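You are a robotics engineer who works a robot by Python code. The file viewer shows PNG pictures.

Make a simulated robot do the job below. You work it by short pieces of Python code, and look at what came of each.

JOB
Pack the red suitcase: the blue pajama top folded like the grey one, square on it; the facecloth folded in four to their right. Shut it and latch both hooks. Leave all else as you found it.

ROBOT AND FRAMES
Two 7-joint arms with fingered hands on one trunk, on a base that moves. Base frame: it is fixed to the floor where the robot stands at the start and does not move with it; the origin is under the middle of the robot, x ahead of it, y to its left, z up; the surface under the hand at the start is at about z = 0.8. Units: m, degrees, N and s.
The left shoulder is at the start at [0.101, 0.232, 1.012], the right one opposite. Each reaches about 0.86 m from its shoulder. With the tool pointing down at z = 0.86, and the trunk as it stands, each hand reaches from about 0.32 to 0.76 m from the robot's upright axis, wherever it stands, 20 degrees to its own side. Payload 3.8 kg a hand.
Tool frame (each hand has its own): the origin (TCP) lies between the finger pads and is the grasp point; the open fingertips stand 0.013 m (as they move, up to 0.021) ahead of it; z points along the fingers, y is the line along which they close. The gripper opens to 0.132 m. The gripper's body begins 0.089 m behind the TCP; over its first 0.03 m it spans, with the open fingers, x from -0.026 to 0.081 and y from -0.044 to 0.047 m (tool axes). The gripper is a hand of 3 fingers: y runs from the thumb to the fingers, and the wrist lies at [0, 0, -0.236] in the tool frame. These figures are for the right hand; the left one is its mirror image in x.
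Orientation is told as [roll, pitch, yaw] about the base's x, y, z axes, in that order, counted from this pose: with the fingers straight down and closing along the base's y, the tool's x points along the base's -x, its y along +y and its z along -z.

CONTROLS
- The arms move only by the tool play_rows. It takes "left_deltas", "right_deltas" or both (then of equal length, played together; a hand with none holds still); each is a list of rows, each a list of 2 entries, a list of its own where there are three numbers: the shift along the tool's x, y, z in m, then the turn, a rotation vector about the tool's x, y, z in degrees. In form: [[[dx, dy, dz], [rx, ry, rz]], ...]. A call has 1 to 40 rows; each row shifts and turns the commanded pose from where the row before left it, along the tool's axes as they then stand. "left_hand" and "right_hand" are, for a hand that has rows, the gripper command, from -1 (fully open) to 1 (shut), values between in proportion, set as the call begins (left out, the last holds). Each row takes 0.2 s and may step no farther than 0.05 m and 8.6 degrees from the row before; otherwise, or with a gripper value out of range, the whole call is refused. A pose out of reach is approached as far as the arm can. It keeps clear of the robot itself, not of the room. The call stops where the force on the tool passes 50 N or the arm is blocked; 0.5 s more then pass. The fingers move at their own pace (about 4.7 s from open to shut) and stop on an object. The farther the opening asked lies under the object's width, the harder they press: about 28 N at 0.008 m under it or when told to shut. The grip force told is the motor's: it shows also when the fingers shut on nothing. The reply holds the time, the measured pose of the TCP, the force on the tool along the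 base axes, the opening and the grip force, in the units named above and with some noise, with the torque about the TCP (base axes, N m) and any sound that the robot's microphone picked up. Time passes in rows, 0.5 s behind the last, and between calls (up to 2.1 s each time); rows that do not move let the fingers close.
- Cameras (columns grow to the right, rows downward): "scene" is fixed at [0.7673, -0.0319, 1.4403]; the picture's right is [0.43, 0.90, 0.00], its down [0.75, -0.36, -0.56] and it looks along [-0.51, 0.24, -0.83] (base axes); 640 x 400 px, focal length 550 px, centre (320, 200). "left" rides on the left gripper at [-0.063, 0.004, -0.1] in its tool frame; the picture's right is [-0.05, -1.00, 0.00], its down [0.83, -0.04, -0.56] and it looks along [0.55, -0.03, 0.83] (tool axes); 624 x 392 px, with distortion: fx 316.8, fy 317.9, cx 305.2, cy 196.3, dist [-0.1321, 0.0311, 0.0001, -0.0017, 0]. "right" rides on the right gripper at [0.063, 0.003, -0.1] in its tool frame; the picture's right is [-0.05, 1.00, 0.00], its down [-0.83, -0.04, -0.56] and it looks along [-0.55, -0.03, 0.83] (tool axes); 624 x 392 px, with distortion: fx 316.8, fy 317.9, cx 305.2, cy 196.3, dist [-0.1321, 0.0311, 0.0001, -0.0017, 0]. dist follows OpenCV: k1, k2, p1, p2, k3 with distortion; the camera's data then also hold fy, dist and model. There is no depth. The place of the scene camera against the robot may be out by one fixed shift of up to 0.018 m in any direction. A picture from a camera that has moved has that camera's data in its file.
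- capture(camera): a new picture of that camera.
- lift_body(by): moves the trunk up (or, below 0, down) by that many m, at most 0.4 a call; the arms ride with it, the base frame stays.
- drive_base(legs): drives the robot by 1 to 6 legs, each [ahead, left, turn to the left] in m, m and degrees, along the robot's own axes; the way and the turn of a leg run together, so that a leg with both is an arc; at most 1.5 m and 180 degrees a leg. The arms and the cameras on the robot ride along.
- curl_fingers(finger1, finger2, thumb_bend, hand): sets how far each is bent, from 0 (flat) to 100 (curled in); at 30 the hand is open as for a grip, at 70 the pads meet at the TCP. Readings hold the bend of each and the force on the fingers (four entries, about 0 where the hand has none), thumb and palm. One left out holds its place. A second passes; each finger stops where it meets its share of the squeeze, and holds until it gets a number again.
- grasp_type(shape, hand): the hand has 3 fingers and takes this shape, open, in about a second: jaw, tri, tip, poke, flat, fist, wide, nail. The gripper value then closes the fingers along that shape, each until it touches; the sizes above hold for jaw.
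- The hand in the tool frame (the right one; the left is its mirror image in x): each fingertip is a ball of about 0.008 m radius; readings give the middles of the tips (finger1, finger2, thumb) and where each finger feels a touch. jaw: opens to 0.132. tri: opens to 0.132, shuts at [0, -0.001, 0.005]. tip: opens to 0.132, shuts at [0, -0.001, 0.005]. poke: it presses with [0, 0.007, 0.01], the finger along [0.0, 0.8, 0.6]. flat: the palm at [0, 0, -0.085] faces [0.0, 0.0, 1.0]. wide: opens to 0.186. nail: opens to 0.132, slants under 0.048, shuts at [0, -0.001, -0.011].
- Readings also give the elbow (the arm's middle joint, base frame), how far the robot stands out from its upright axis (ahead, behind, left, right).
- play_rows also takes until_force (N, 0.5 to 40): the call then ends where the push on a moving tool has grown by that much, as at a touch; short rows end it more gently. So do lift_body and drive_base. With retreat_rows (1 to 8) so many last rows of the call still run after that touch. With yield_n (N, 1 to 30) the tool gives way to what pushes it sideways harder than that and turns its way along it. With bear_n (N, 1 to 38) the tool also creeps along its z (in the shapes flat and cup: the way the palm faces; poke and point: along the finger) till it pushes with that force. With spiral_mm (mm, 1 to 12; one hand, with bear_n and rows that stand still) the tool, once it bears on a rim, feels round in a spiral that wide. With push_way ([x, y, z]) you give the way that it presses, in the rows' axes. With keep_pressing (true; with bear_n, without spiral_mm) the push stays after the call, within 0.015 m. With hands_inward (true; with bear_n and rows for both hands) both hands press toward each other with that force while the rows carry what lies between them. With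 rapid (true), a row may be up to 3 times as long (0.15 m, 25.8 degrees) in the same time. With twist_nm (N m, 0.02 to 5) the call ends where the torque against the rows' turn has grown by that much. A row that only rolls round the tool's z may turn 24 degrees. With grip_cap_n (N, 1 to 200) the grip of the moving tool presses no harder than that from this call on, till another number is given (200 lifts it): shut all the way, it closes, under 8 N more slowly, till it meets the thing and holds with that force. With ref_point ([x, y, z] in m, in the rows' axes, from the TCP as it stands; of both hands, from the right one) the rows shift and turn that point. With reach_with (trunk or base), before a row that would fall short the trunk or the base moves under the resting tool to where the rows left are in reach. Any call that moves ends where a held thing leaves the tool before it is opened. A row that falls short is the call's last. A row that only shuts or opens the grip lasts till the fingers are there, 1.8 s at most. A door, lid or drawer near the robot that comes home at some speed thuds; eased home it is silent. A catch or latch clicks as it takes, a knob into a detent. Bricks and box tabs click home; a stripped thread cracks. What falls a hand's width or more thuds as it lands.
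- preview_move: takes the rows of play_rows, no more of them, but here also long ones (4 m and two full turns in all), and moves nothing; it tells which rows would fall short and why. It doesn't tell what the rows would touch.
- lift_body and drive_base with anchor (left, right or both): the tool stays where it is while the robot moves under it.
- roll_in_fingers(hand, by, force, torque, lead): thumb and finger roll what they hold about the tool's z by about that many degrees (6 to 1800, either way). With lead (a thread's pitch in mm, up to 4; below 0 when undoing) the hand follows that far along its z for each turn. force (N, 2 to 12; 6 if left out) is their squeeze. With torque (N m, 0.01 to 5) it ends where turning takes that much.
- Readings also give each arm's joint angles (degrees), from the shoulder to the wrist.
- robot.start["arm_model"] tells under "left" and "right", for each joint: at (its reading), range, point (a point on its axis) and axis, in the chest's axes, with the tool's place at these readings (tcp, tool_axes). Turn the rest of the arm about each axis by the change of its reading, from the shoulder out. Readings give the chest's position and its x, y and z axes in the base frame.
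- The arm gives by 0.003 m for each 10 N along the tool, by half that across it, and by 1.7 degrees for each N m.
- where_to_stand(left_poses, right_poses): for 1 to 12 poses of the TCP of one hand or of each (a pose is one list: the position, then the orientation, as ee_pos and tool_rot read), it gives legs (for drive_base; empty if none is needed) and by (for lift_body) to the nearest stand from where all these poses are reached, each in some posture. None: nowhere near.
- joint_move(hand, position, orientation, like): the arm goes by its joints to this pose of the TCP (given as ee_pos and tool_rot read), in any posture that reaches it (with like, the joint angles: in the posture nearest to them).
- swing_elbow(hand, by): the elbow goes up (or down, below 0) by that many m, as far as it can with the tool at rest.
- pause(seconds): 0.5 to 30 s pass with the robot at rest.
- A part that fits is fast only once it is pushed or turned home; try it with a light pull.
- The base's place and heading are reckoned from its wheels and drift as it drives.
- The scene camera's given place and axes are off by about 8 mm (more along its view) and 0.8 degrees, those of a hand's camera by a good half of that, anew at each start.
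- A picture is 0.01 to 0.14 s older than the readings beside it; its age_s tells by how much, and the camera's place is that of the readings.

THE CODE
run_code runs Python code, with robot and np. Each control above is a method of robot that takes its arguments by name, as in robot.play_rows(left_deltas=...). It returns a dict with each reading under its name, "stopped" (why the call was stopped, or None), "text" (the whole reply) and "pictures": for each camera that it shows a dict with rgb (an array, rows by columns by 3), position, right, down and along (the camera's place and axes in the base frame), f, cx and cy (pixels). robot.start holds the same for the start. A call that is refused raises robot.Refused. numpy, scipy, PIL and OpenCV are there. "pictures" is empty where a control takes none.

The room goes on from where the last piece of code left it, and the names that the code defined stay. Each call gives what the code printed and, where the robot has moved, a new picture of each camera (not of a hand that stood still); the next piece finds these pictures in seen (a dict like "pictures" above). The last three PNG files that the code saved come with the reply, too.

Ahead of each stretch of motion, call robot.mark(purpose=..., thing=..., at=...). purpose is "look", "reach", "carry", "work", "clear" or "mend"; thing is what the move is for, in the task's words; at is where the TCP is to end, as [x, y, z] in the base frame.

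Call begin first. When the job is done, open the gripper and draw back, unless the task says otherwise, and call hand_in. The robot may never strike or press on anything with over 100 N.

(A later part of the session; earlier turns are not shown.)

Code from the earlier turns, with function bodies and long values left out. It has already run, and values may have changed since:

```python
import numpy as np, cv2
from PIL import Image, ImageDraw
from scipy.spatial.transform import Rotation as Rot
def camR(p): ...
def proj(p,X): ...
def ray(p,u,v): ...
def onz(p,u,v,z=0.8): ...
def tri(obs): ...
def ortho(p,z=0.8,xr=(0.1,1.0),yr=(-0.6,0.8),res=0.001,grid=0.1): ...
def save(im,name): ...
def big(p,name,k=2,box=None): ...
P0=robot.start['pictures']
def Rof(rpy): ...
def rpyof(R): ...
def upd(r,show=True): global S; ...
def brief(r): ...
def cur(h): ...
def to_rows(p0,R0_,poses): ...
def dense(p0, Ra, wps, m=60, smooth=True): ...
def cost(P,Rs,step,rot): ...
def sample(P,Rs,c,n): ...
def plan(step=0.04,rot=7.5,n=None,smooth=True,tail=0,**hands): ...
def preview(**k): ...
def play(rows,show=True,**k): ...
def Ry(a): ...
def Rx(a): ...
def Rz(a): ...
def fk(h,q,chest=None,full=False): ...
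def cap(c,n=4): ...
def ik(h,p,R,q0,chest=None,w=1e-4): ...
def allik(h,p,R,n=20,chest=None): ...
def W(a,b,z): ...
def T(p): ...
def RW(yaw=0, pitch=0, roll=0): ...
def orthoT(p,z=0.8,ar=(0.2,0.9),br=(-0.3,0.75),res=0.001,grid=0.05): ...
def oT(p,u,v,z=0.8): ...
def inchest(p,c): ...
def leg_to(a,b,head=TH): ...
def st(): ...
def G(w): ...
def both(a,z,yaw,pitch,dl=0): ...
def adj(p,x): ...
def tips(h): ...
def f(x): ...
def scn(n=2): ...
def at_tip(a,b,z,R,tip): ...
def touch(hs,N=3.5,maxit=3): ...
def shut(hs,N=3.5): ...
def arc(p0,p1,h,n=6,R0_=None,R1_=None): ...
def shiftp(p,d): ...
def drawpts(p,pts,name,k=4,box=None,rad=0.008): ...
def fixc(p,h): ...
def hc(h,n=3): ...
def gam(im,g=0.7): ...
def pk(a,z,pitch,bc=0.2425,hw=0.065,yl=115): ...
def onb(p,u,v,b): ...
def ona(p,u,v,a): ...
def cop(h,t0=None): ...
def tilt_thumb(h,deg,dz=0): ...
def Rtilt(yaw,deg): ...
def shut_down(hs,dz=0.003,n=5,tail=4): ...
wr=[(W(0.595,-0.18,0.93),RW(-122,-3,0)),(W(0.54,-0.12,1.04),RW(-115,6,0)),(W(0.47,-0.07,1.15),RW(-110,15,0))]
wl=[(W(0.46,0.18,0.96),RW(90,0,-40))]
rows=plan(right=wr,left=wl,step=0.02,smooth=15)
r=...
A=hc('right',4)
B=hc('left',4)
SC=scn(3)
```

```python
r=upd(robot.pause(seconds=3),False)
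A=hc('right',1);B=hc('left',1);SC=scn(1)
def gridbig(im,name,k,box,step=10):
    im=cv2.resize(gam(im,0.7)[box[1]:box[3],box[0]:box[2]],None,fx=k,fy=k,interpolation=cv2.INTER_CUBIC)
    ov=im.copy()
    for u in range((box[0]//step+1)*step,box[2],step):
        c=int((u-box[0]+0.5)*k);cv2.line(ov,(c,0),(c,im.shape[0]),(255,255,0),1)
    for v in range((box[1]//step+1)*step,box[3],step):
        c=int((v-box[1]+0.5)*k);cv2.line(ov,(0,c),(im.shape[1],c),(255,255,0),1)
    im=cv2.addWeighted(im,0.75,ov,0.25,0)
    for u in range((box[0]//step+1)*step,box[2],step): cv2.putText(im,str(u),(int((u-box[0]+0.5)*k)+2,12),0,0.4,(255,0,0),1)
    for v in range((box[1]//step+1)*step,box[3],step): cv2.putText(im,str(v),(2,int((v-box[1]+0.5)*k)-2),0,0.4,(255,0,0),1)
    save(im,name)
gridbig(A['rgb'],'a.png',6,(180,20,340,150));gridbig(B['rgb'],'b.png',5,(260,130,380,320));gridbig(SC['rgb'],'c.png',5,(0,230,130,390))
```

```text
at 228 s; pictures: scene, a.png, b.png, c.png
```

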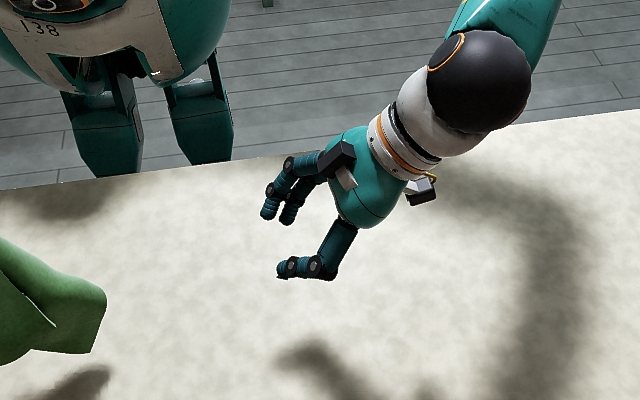

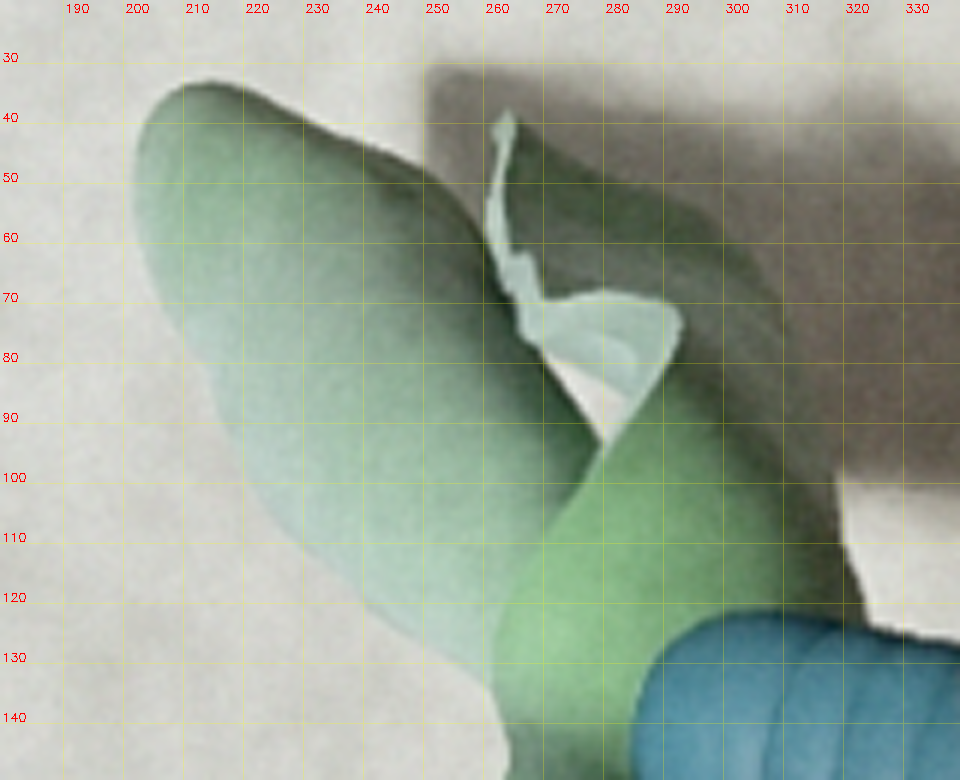

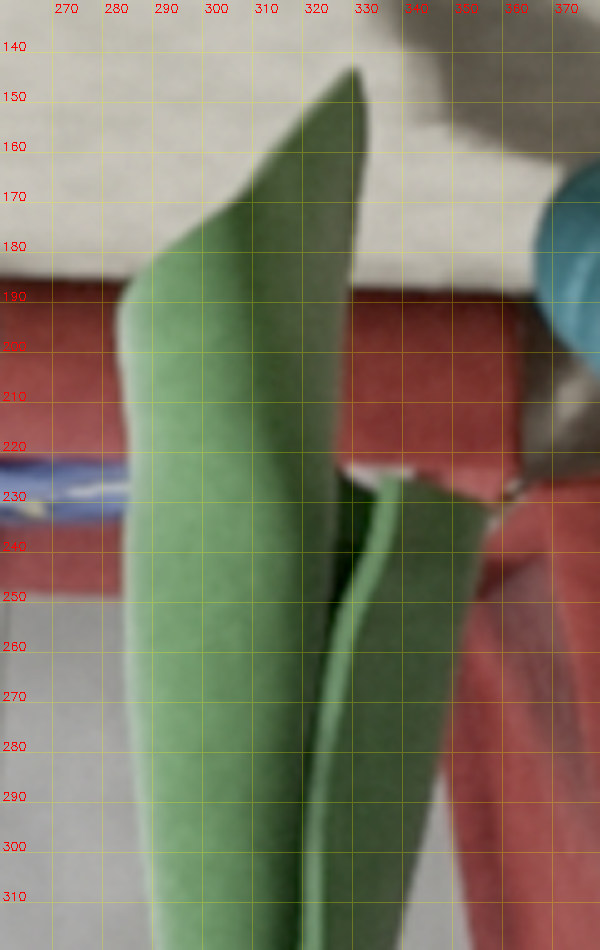

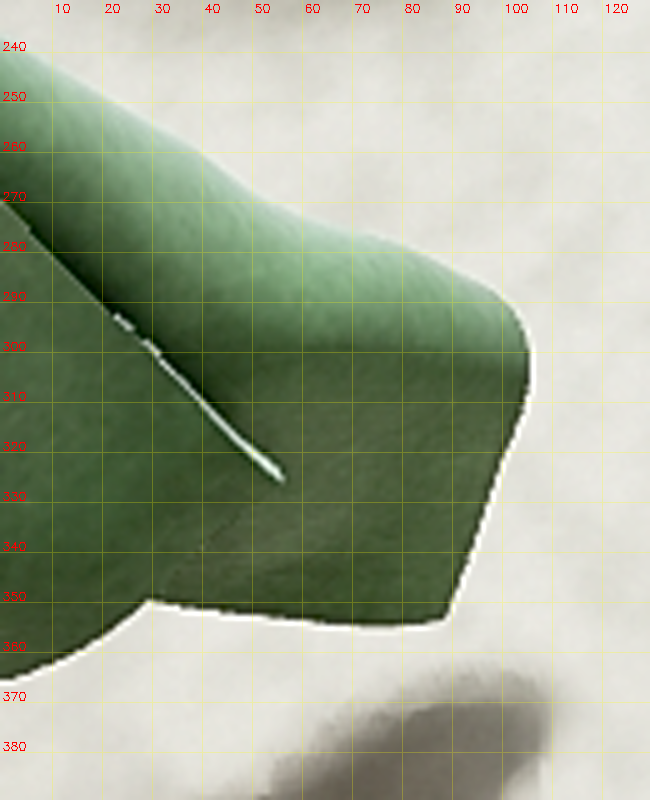

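```python
print('C2',[ (T(X),np.round(e,4)) for X,e in [tri([(A,264,38),(B,338,224.5)]),tri([(A,264,38),(B,338,224.5),(SC,56,325)])]])
print('C3',[ (T(X),np.round(e,4)) for X,e in [tri([(B,331,143),(SC,89,353)])]])
print('cone',[ (T(X),np.round(e,4)) for X,e in [tri([(A,212,35),(B,292,181)])]])
print('flute',[ (T(X),np.round(e,4)) for X,e in [tri([(A,305,62),(B,357,231)])]])
z=T(tri([(A,264,38),(B,338,224.5)])[0])[2]
print([oT(A,u,v,z) for u,v in[(264,38),(280,48),(298,56),(308,72),(251,48),(230,39),(212,33)]])
print('tips',[T(t) for t in tips('right')])
```

```text
C2 [(array([ 0.5015, -0.0371,  0.9312]), array([0.0026, 0.0026])), (array([ 0.5018, -0.0346,  0.9301]), array([0.0033, 0.0034, 0.0035]))]
C3 [(array([ 0.4934, -0.037 ,  0.8346]), array([0.0034, 0.0034]))]
cone [(array([ 0.4548, -0.0136,  0.8927]), array([0.0064, 0.0064]))]
flute [(array([ 0.5291, -0.0742,  0.9307]), array([0.0023, 0.0023]))]
[array([ 0.5041, -0.0369,  0.9312]), array([ 0.5141, -0.0514,  0.9312]), array([ 0.5272, -0.0656,  0.9312]), array([ 0.5303, -0.0839,  0.9312]), array([ 0.4889, -0.0397,  0.9312]), array([ 0.475 , -0.0243,  0.9312]), array([ 0.4628, -0.0127,  0.9312])]
tips [array([ 0.4791, -0.0611,  1.1507]), array([ 0.4738, -0.0842,  1.1448]), array([ 0.474 , -0.0718,  1.1507])]
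at 228 s; pictures: none, as the robot has not moved
```

```python
pc=fixc(P0['right'],'right');p0=np.array(robot.start['right_ee_pos']);R0r=Rof(robot.start['right_tool_rot'])
def ontoolx(u,v,x):
    o=R0r.T@(pc['position']-p0);d=R0r.T@ray(pc,u,v);return (o+d*(x-o[0])/d[0])[1:]
for w,a,b in[(0.132,(85,183),(62,244)),(0.06,(157,179),(62,242)),(0.044,(175,178),(75,238)),(0.03,(190,174),(90,234)),(0.0,(235,172),(137,222))]:
    k1=ontoolx(*a,0.0105);k2=ontoolx(*b,0.0115);t=np.array([-(w/2+0.009) if w else -0.008,0.004])
    print(w,t,k1,k2,np.degrees(np.arctan2((t-k1)[0],(t-k1)[1])),np.degrees(np.arctan2((k1-k2)[0],(k1-k2)[1])))
```

```text
0.132 [-0.075  0.004] [-0.0688 -0.0194] [-0.0553 -0.0506] -14.722404417592237 -23.474077639569224
0.06 [-0.039  0.004] [-0.0431 -0.0195] [-0.0558 -0.0499] 9.836780828573904 22.701210340313267
0.044 [-0.031  0.004] [-0.037  -0.0194] [-0.053  -0.0485] 14.45896830328406 28.804489575656145
0.03 [-0.024  0.004] [-0.0328 -0.0174] [-0.0496 -0.0471] 22.308210939927054 29.56887049697902
0.0 [-0.008  0.004] [-0.0181 -0.0176] [-0.0387 -0.0428] 25.103166957512684 39.3039874913652
at 228 s; pictures: none, as the robot has not moved
```

```python
def RH(az,down): return Rz(az+90)@RW(90,0,-(90-down))
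RLg=RH(-62,15);print(T(RLg[:,2]),T(RLg[:,1]),T(RLg[:,0]))
tipF=[0,0.038,0.005]
wl=[at_tip(0.468,0.025,0.945,RLg,tipF)]
rows=plan(left=wl,step=0.025);r=preview(**rows)
if 'every row' in r['text']:
    robot.mark(purpose='reach',thing='second corner of the facecloth',at=W(0.51,-0.047,0.948).tolist())
    r=play(rows,show=False,left_hand=G(0.06));st();print(r['stopped'])
    A=hc('right',1);B=hc('left',1)
    gridbig(A['rgb'],'a.png',5,(170,0,370,170));gridbig(B['rgb'],'b.png',3,(150,40,520,392),20)
```

```text
[ 0.4535 -0.8529 -0.2588] [-0.8829 -0.4695 -0.    ] [ 0.1215 -0.2285  0.9659]
every row is in reach
left fingertips at the last pose, as now bent (base frame): [[0.464, -0.098, 0.933], [0.466, -0.104, 0.956], [0.525, -0.087, 0.945]]
base [-0.0198 -0.0313] 0.5 chest [-0.0186 -0.0337  1.1622]
left [0.4995 0.0464 0.9459] [ -0.3  75.  117.6] F [ 0.2 -1.2  0.5] w 0.0598
right [ 0.4702 -0.0703  1.15  ] [  14.1    5.1 -109.4] F [ 0.2 -0.  -0.2] w 0.0
None
at 230 s; pictures: scene, left, a.png, b.png
```

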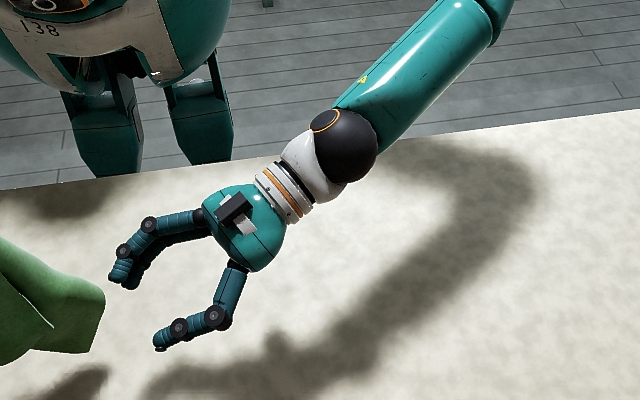

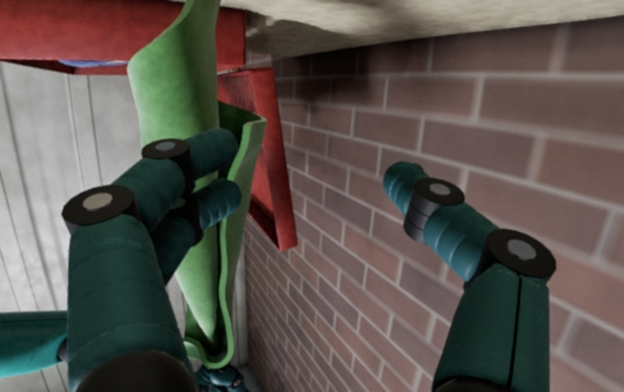

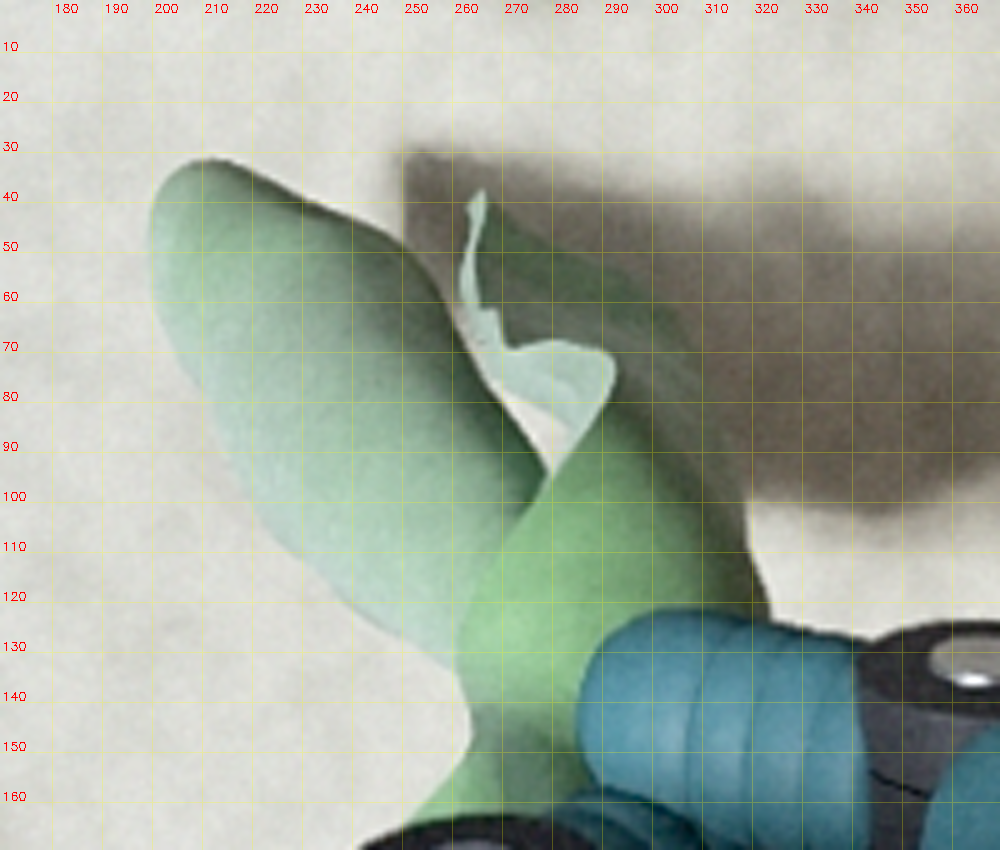

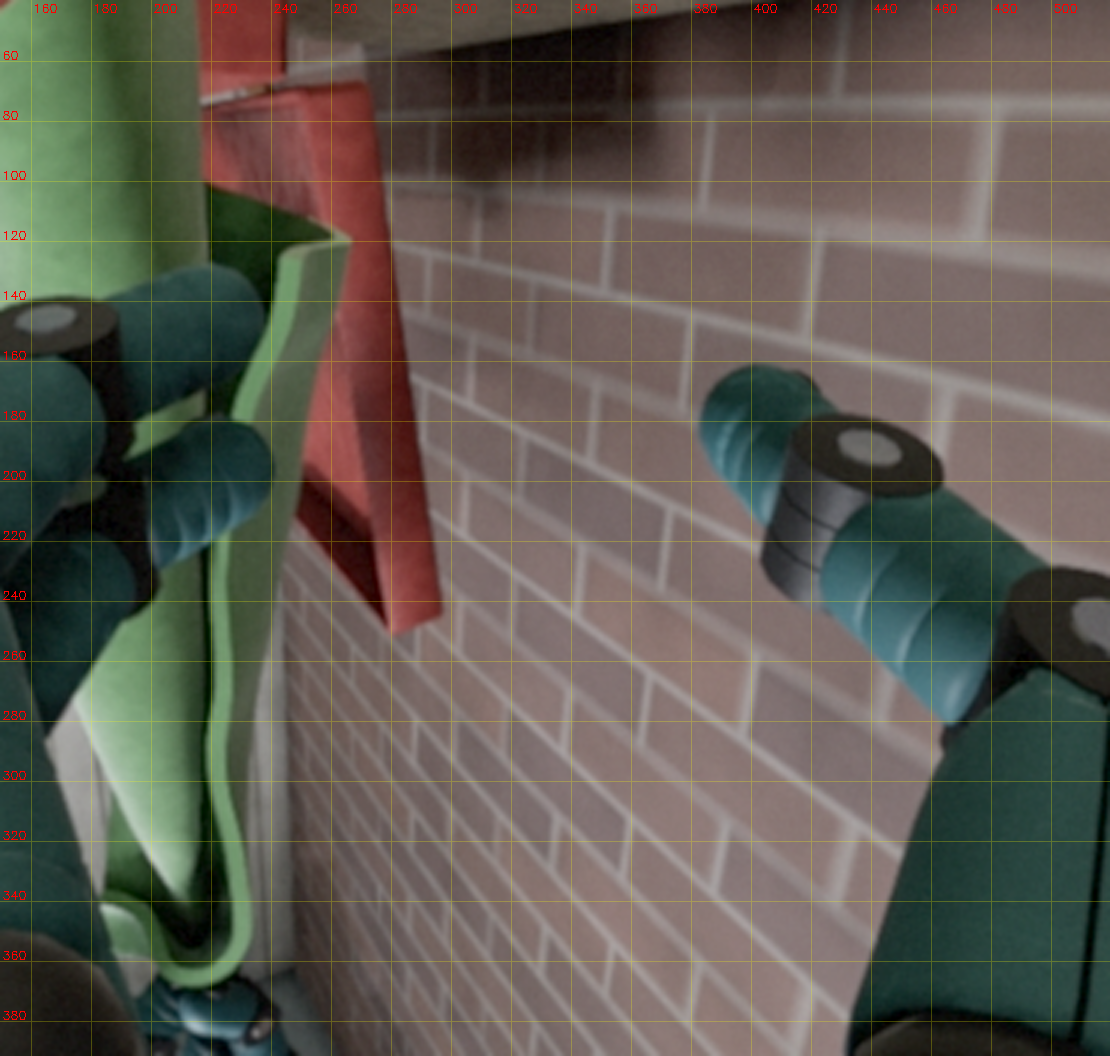

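```python
X,e=tri([(A,266,38),(B,247,122)]);C2=T(X);print(C2,e)
z=C2[2];print('cone silhouette',[ (T(B['position']),T(ray(B,218,122))) ])
o=T(B['position']);d=T(ray(B,218,122));print([ (o+d*t)[:2] for t in(0.16,0.18,0.2,0.22)])
o=T(B['position']);d=T(ray(B,243,122));print([ (o+d*t)[:2] for t in(0.16,0.18,0.2,0.22)])
print('flute',T(tri([(A,300,60),(B,266,119)])[0]))
print([T(t) for t in tips('left')])
```

```text
[ 0.5041 -0.0382  0.9314] [0.0018708352704936014, 0.0018708352704937454]
cone silhouette [(array([0.4406, 0.1434, 0.9116]), array([ 0.236 , -0.9663,  0.1025]))]
[array([ 0.4783, -0.0112]), array([ 0.4831, -0.0305]), array([ 0.4878, -0.0498]), array([ 0.4925, -0.0692])]
[array([ 0.4898, -0.0079]), array([ 0.496 , -0.0269]), array([ 0.5022, -0.0458]), array([ 0.5083, -0.0647])]
flute [ 0.5272 -0.0697  0.9326]
[array([0.4662, 0.0274, 0.9327]), array([0.4692, 0.0223, 0.9563]), array([0.5361, 0.0617, 0.9448])]
at 230 s; pictures: none, as the robot has not moved
```

```python
tipU=np.array([0.012,0.038,0.005]) if T(RLg[:,0])[2]>0 else np.array([-0.012,0.038,0.005])
wl=[at_tip(0.473,-0.004,0.934,RLg,tipU),at_tip(0.490,-0.036,0.934,RLg,tipU),at_tip(0.499,-0.055,0.935,RLg,tipU)]
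r=play(plan(left=wl,step=0.008,smooth=3),show=False);st();print(r['stopped'],[T(t) for t in tips('left')])
A=hc('right',1);B=hc('left',1)
gridbig(A['rgb'],'a.png',5,(170,0,370,170));gridbig(B['rgb'],'b.png',3,(100,40,470,392),20)
```

```text
base [-0.0198 -0.0313] 0.5 chest [-0.0186 -0.0338  1.1622]
left [ 0.5291 -0.0306  0.9252] [ -0.2  74.9 117.6] F [ 0.1 -1.1  0.7] w 0.0598
right [ 0.4703 -0.0704  1.1497] [  14.1    5.1 -109.4] F [ 0.2 -0.  -0.6] w 0.0
None [array([ 0.4958, -0.0495,  0.912 ]), array([ 0.4988, -0.0546,  0.9356]), array([ 0.5657, -0.0153,  0.9241])]
at 233 s; pictures: scene, left, a.png, b.png
```

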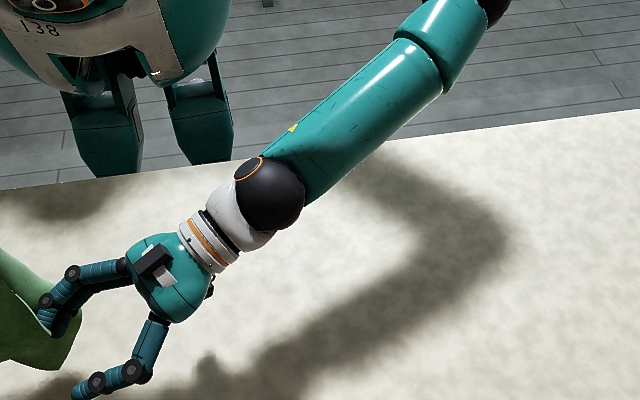

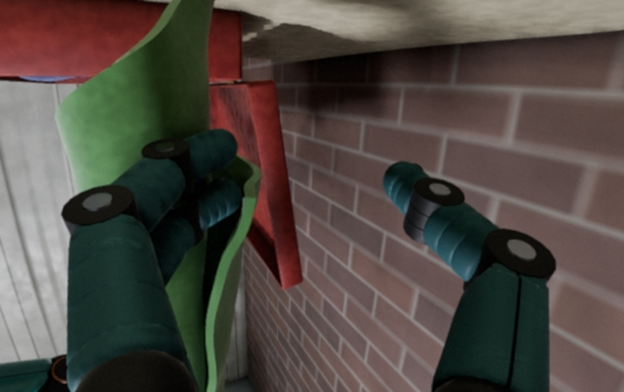

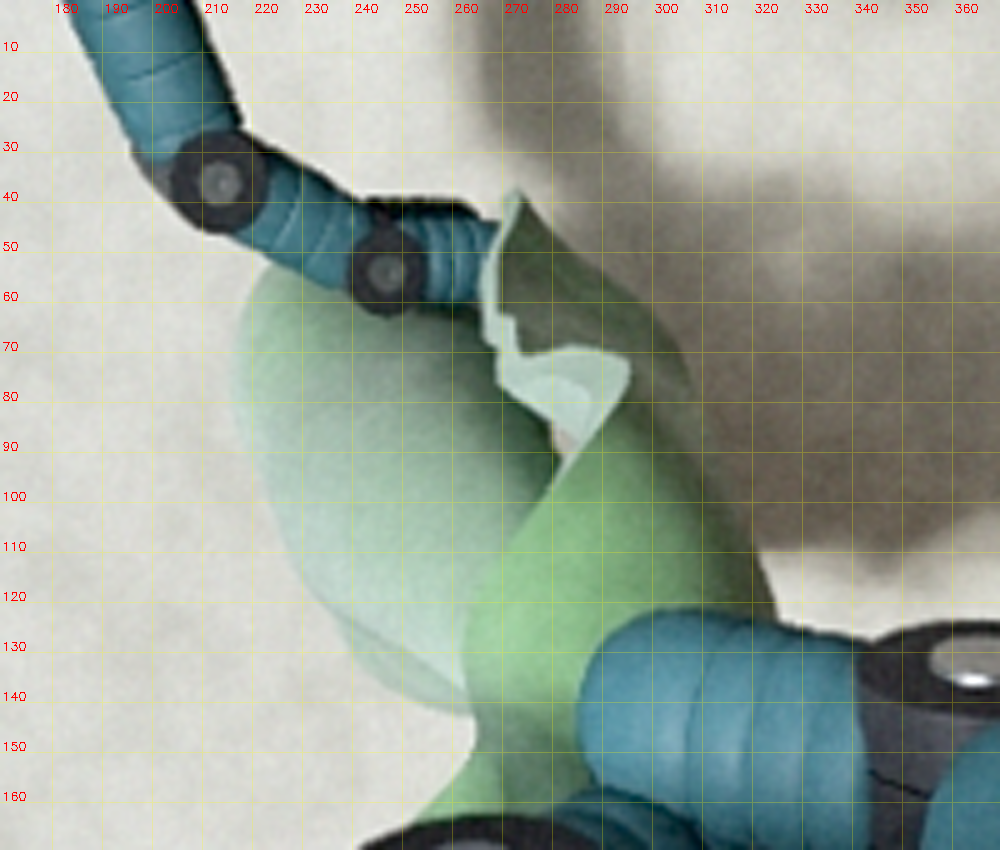

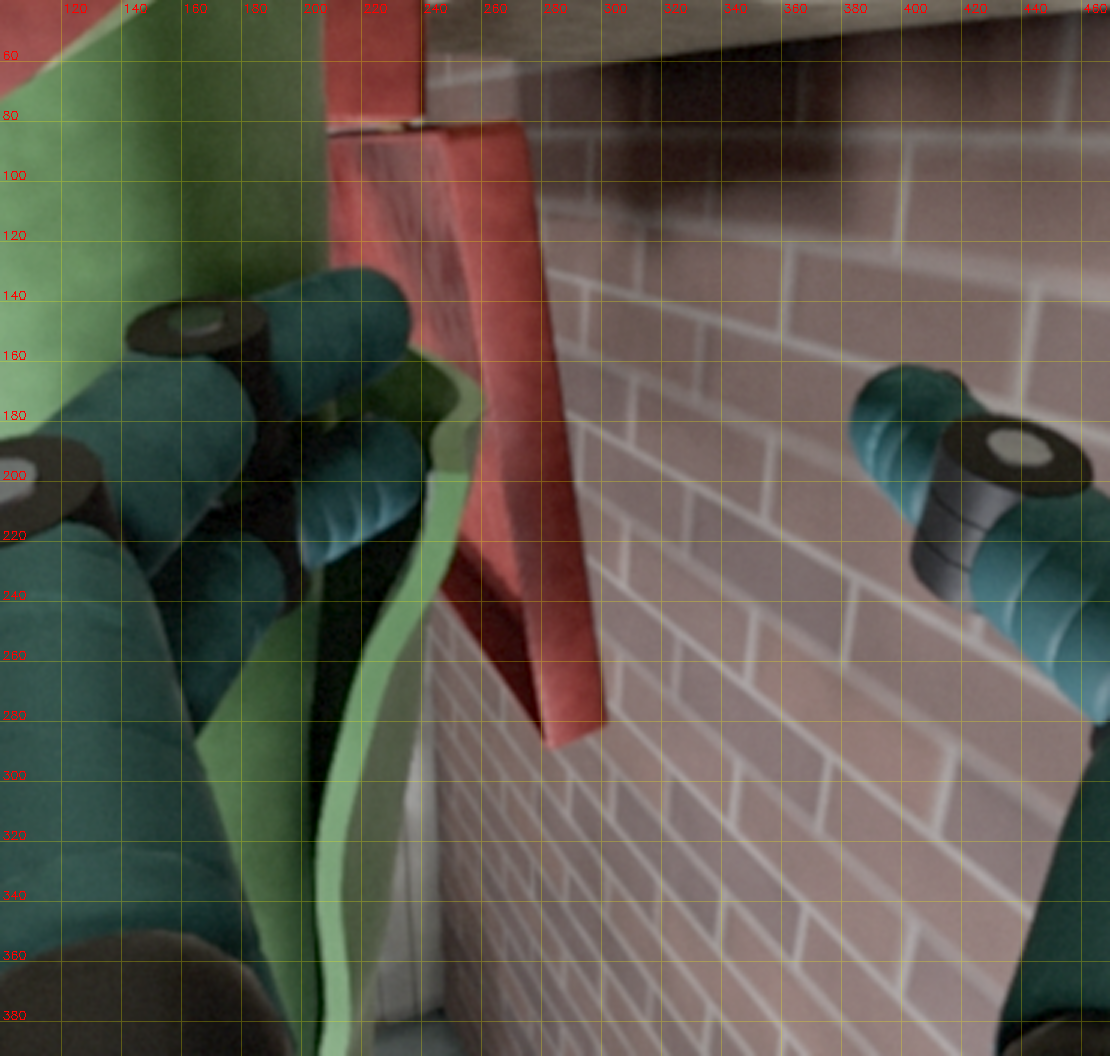

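```python
wl=[at_tip(0.502,-0.061,0.947,RLg,tipU),at_tip(0.501,-0.062,0.959,RLg,tipU)]
r=play(plan(left=wl,step=0.007,smooth=2),show=False);st();print(r['stopped'],[T(t) for t in tips('left')])
A=hc('right',1);B=hc('left',1)
gridbig(A['rgb'],'a.png',5,(170,0,370,170));gridbig(B['rgb'],'b.png',3,(100,40,470,392),20)
```

```text
base [-0.0198 -0.0313] 0.5 chest [-0.0186 -0.0337  1.1622]
left [ 0.5308 -0.0358  0.9474] [ -0.3  74.8 118.1] F [ 0.2 -1.2  0.3] w 0.0598
right [ 0.4703 -0.0703  1.1496] [  14.1    5.1 -109.4] F [ 0.2 -0.2 -0.4] w 0.0
None [array([ 0.4977, -0.0551,  0.9342]), array([ 0.5008, -0.0602,  0.9577]), array([ 0.5673, -0.0202,  0.9463])]
at 234 s; pictures: scene, left, a.png, b.png
```

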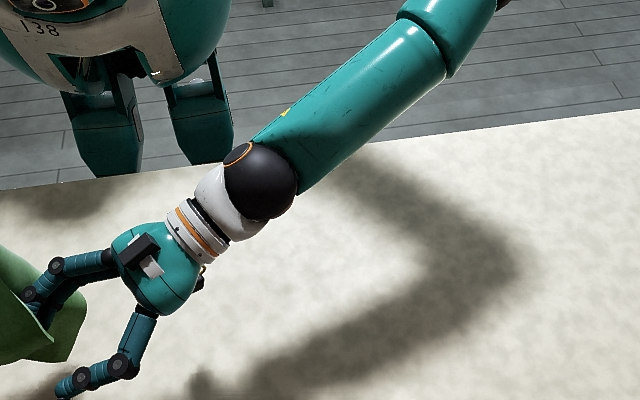

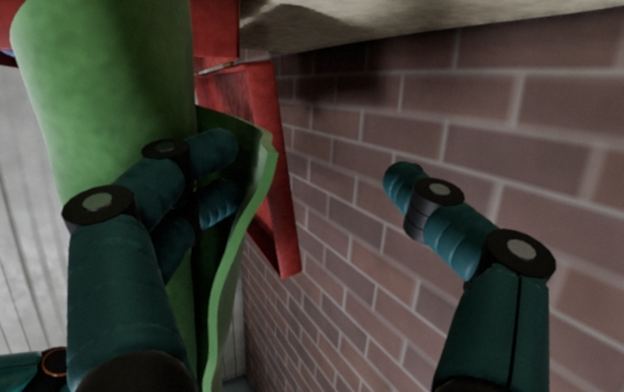

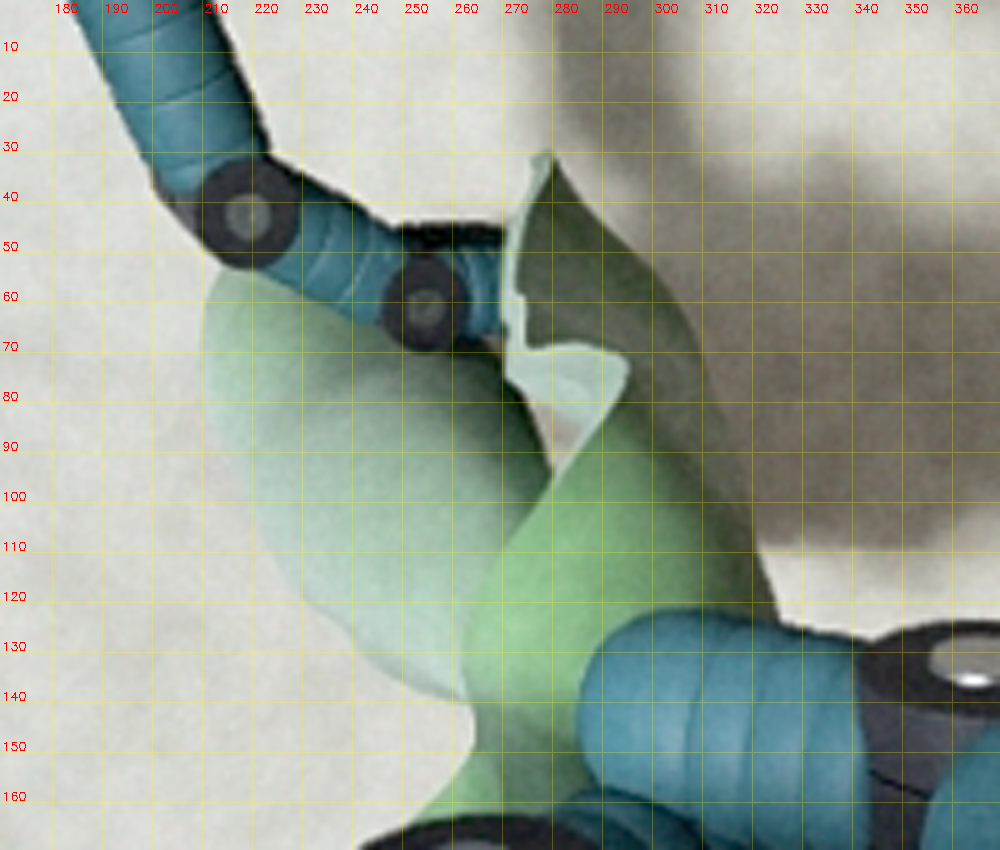

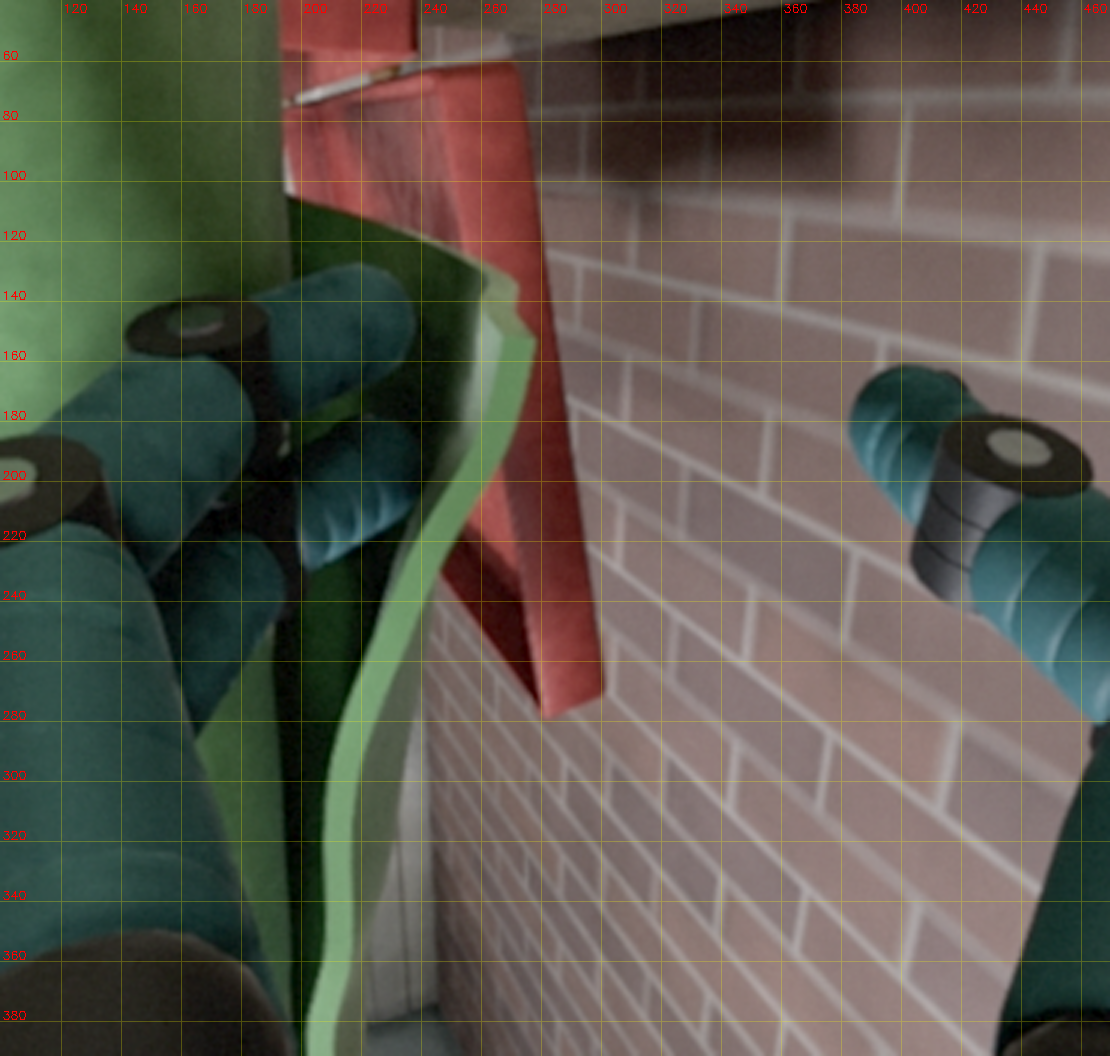

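```python
p,R=cur('left')
rows=plan(left=[(p+R@np.array([0.001,0.022,0]),R)],n=10,tail=5)
r=play(rows,show=False,left_hand=1,grip_cap_n=14);st();print(r['stopped'],r['left_fingertips'],r['left_gripper_force'])
A=hc('right',1);B=hc('left',1)
big(gam(A['rgb']),'a.png',5,(170,0,370,170));big(gam(B['rgb']),'b.png',3,(130,40,470,392))
```

```text
base [-0.0198 -0.0313] 0.5 chest [-0.0186 -0.0337  1.1622]
left [ 0.5113 -0.0472  0.9493] [ -0.2  74.8 118. ] F [ 0.1 -0.8  0.8] w 0.0
right [ 0.4703 -0.0703  1.1496] [  14.1    5.1 -109.4] F [ 0.2 -0.1 -0.6] w 0.0
None [[-0.0123, 0.0046, 0.0062], [0.0123, 0.0078, 0.0055], [0.0, -0.0063, 0.0064]] 13.5
at 238 s; pictures: scene, left, a.png, b.png
```

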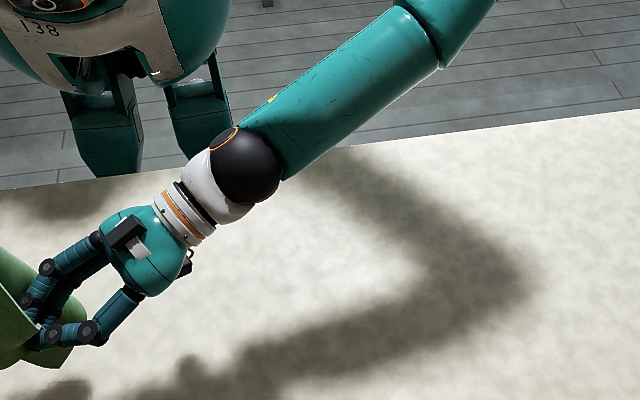

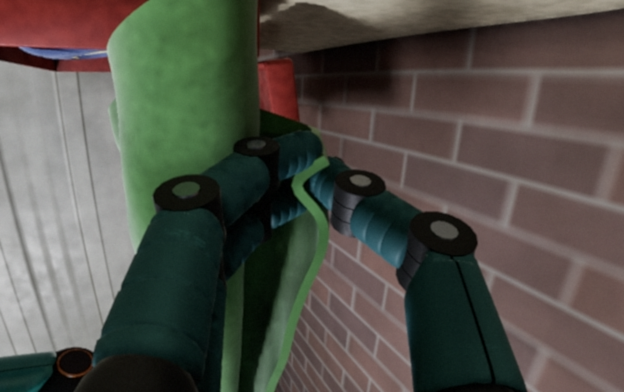

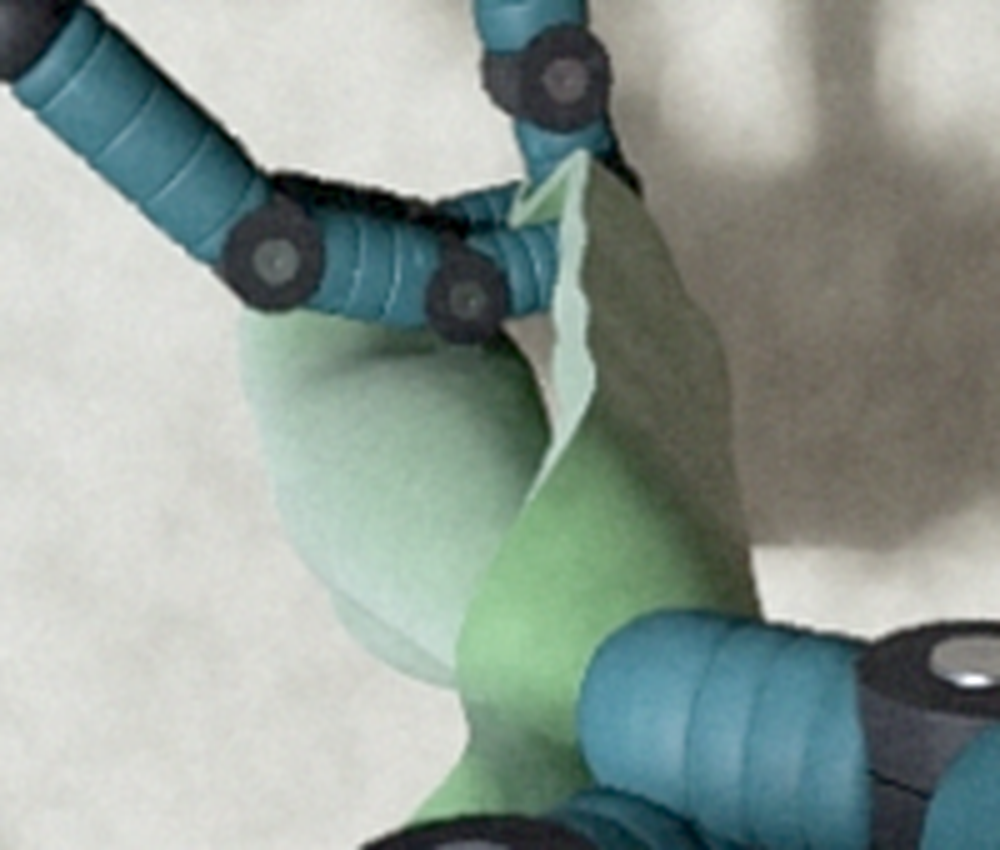

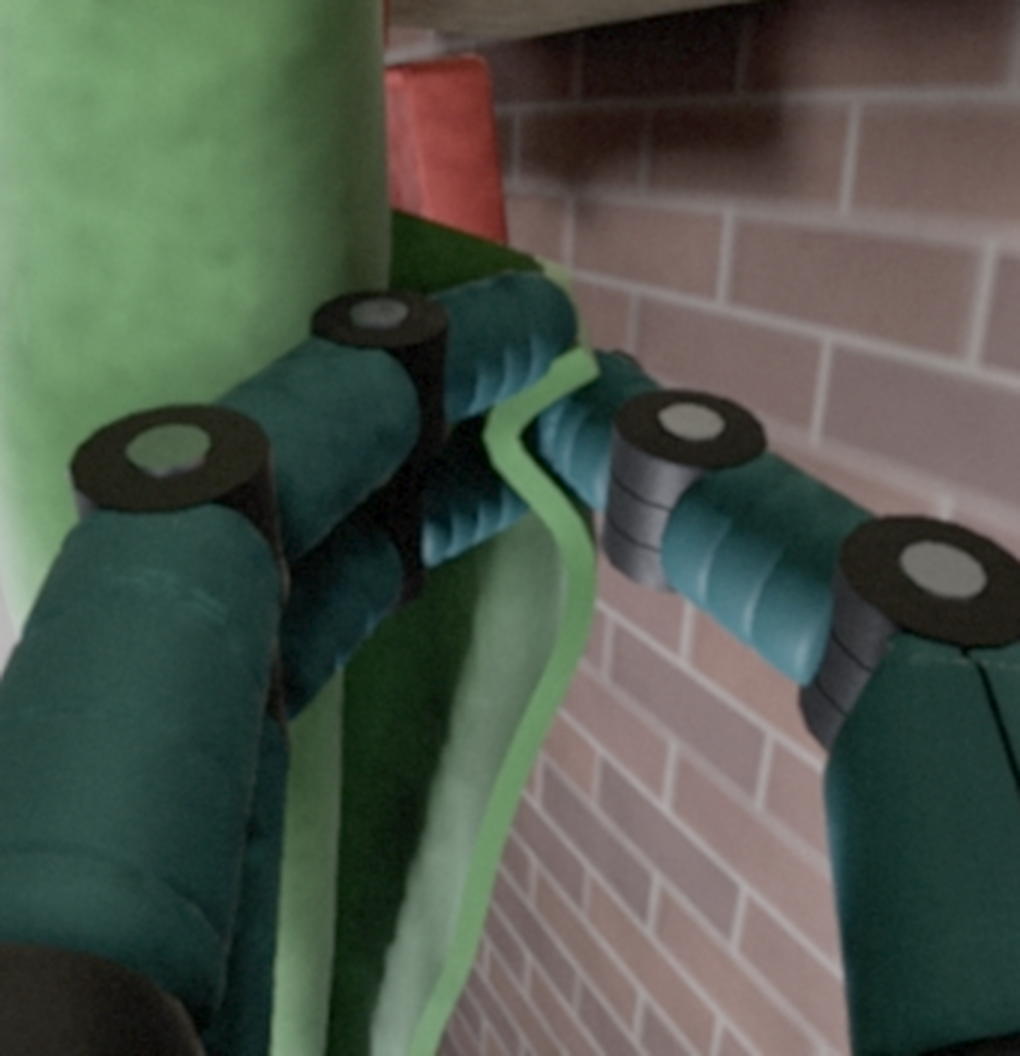

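```python
robot.mark(purpose='work',thing='spread the facecloth between both hands',at=W(0.38,-0.07,1.07).tolist())
pl,Rl=cur('left');pr,Rr=cur('right')
d0=T(pl)-T(pr);L0=np.linalg.norm(d0);d1=np.array([0,1.,0])
Rl1=RW(90,10,-12);Rr1=RW(-100,10,0);pr1=np.array([0.385,-0.07,1.07])
rvd=np.cross(d0/L0,d1);rvd=rvd/np.linalg.norm(rvd)*np.arccos(d0@d1/L0)
wl=[];wr=[]
for f_ in np.linspace(0,1,9)[1:]:
    q=T(pr)+(pr1-T(pr))*f_**1.5;d=Rot.from_rotvec(rvd*f_).apply(d0/L0)*(L0-0.008*min(1,f_*3))
    wr.append((W(*q),Rot.from_rotvec(Rot.from_matrix(Rr1@Rr.T).as_rotvec()*f_).as_matrix()@Rr))
    wl.append((W(*(q+d)),Rot.from_rotvec(Rot.from_matrix(Rl1@Rl.T).as_rotvec()*f_).as_matrix()@Rl))
def sync(wl,wr,sub=2):
    out={}
    for h,w in(('left',wl),('right',wr)):
        p,R=cur(h);ps=[];pa,Ra=p,R
        for q,Q in w:
            rv=Rot.from_matrix(Q@Ra.T).as_rotvec()
            for k in range(1,sub+1): ps.append((pa+(q-pa)*k/sub,Rot.from_rotvec(rv*k/sub).as_matrix()@Ra))
            pa,Ra=q,Q
        out[h+'_deltas']=to_rows(p,R,ps)
    return out
rows=sync(wl,wr,2);r=preview(**rows);print(L0)
if 'every row' in r['text']:
    r=play(rows,show=False);st();print(r['stopped'],r['left_fingertips'],r['right_fingertips'])
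```

```text
every row is in reach
left fingertips at the last pose, as now bent (base frame): [[0.405, 0.03, 1.06], [0.395, 0.008, 1.064], [0.411, 0.016, 1.065]]
right fingertips at the last pose, as now bent (base frame): [[0.362, -0.163, 1.07], [0.354, -0.186, 1.065], [0.355, -0.173, 1.071]]
0.2057469076316821
base [-0.0198 -0.0313] 0.5 chest [-0.0196 -0.0338  1.1634]
left [0.3847 0.1281 1.0685] [-10.2  12.   87.9] F [ 0.1 -0.9  0. ] w 0.0
right [ 0.3847 -0.07    1.0703] [  9.9   1.8 -99.9] F [ 0.3  0.5 -0.2] w 0.0
None [[-0.012, 0.0032, 0.0045], [0.0123, 0.0078, 0.0055], [0.0005, -0.0059, 0.0052]] [[0.0116, 0.0051, 0.0013], [-0.0123, 0.0068, 0.0057], [-0.0001, 0.0042, 0.0]]
at 242 s; pictures: scene, right, left
```

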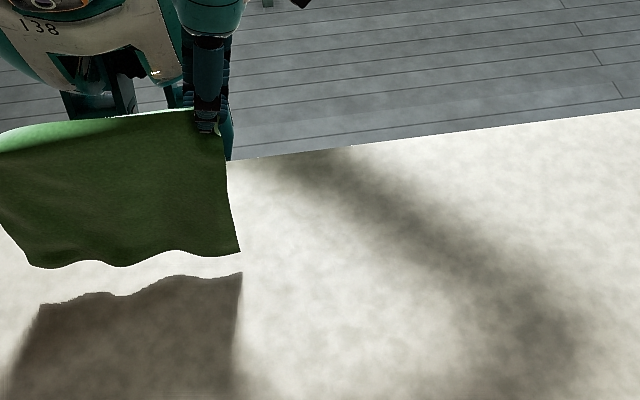

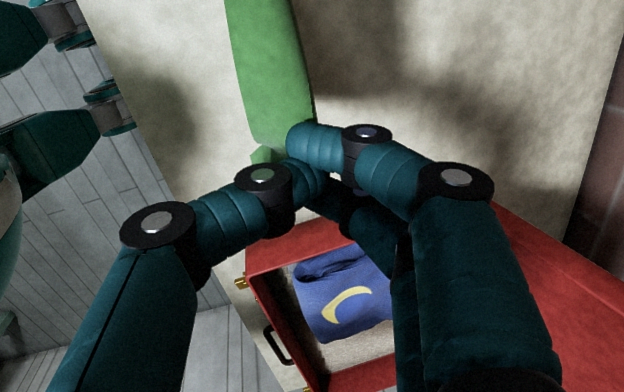

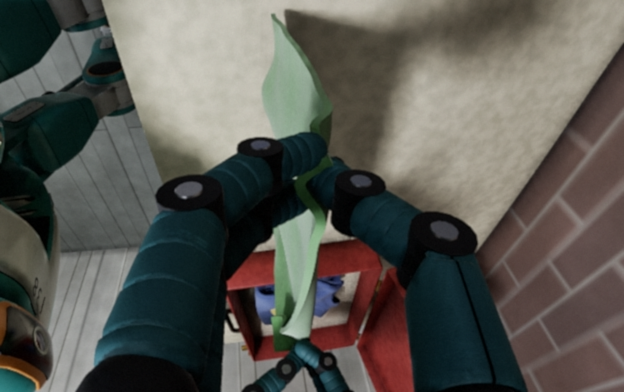

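```python
st()
```

```text
base [-0.0198 -0.0313] 0.5 chest [-0.0196 -0.0338  1.1634]
left [0.3847 0.1281 1.0685] [-10.2  12.   87.9] F [ 0.1 -0.9  0. ] w 0.0
right [ 0.3847 -0.07    1.0703] [  9.9   1.8 -99.9] F [ 0.3  0.5 -0.2] w 0.0
at 242 s; pictures: none, as the robot has not moved
```

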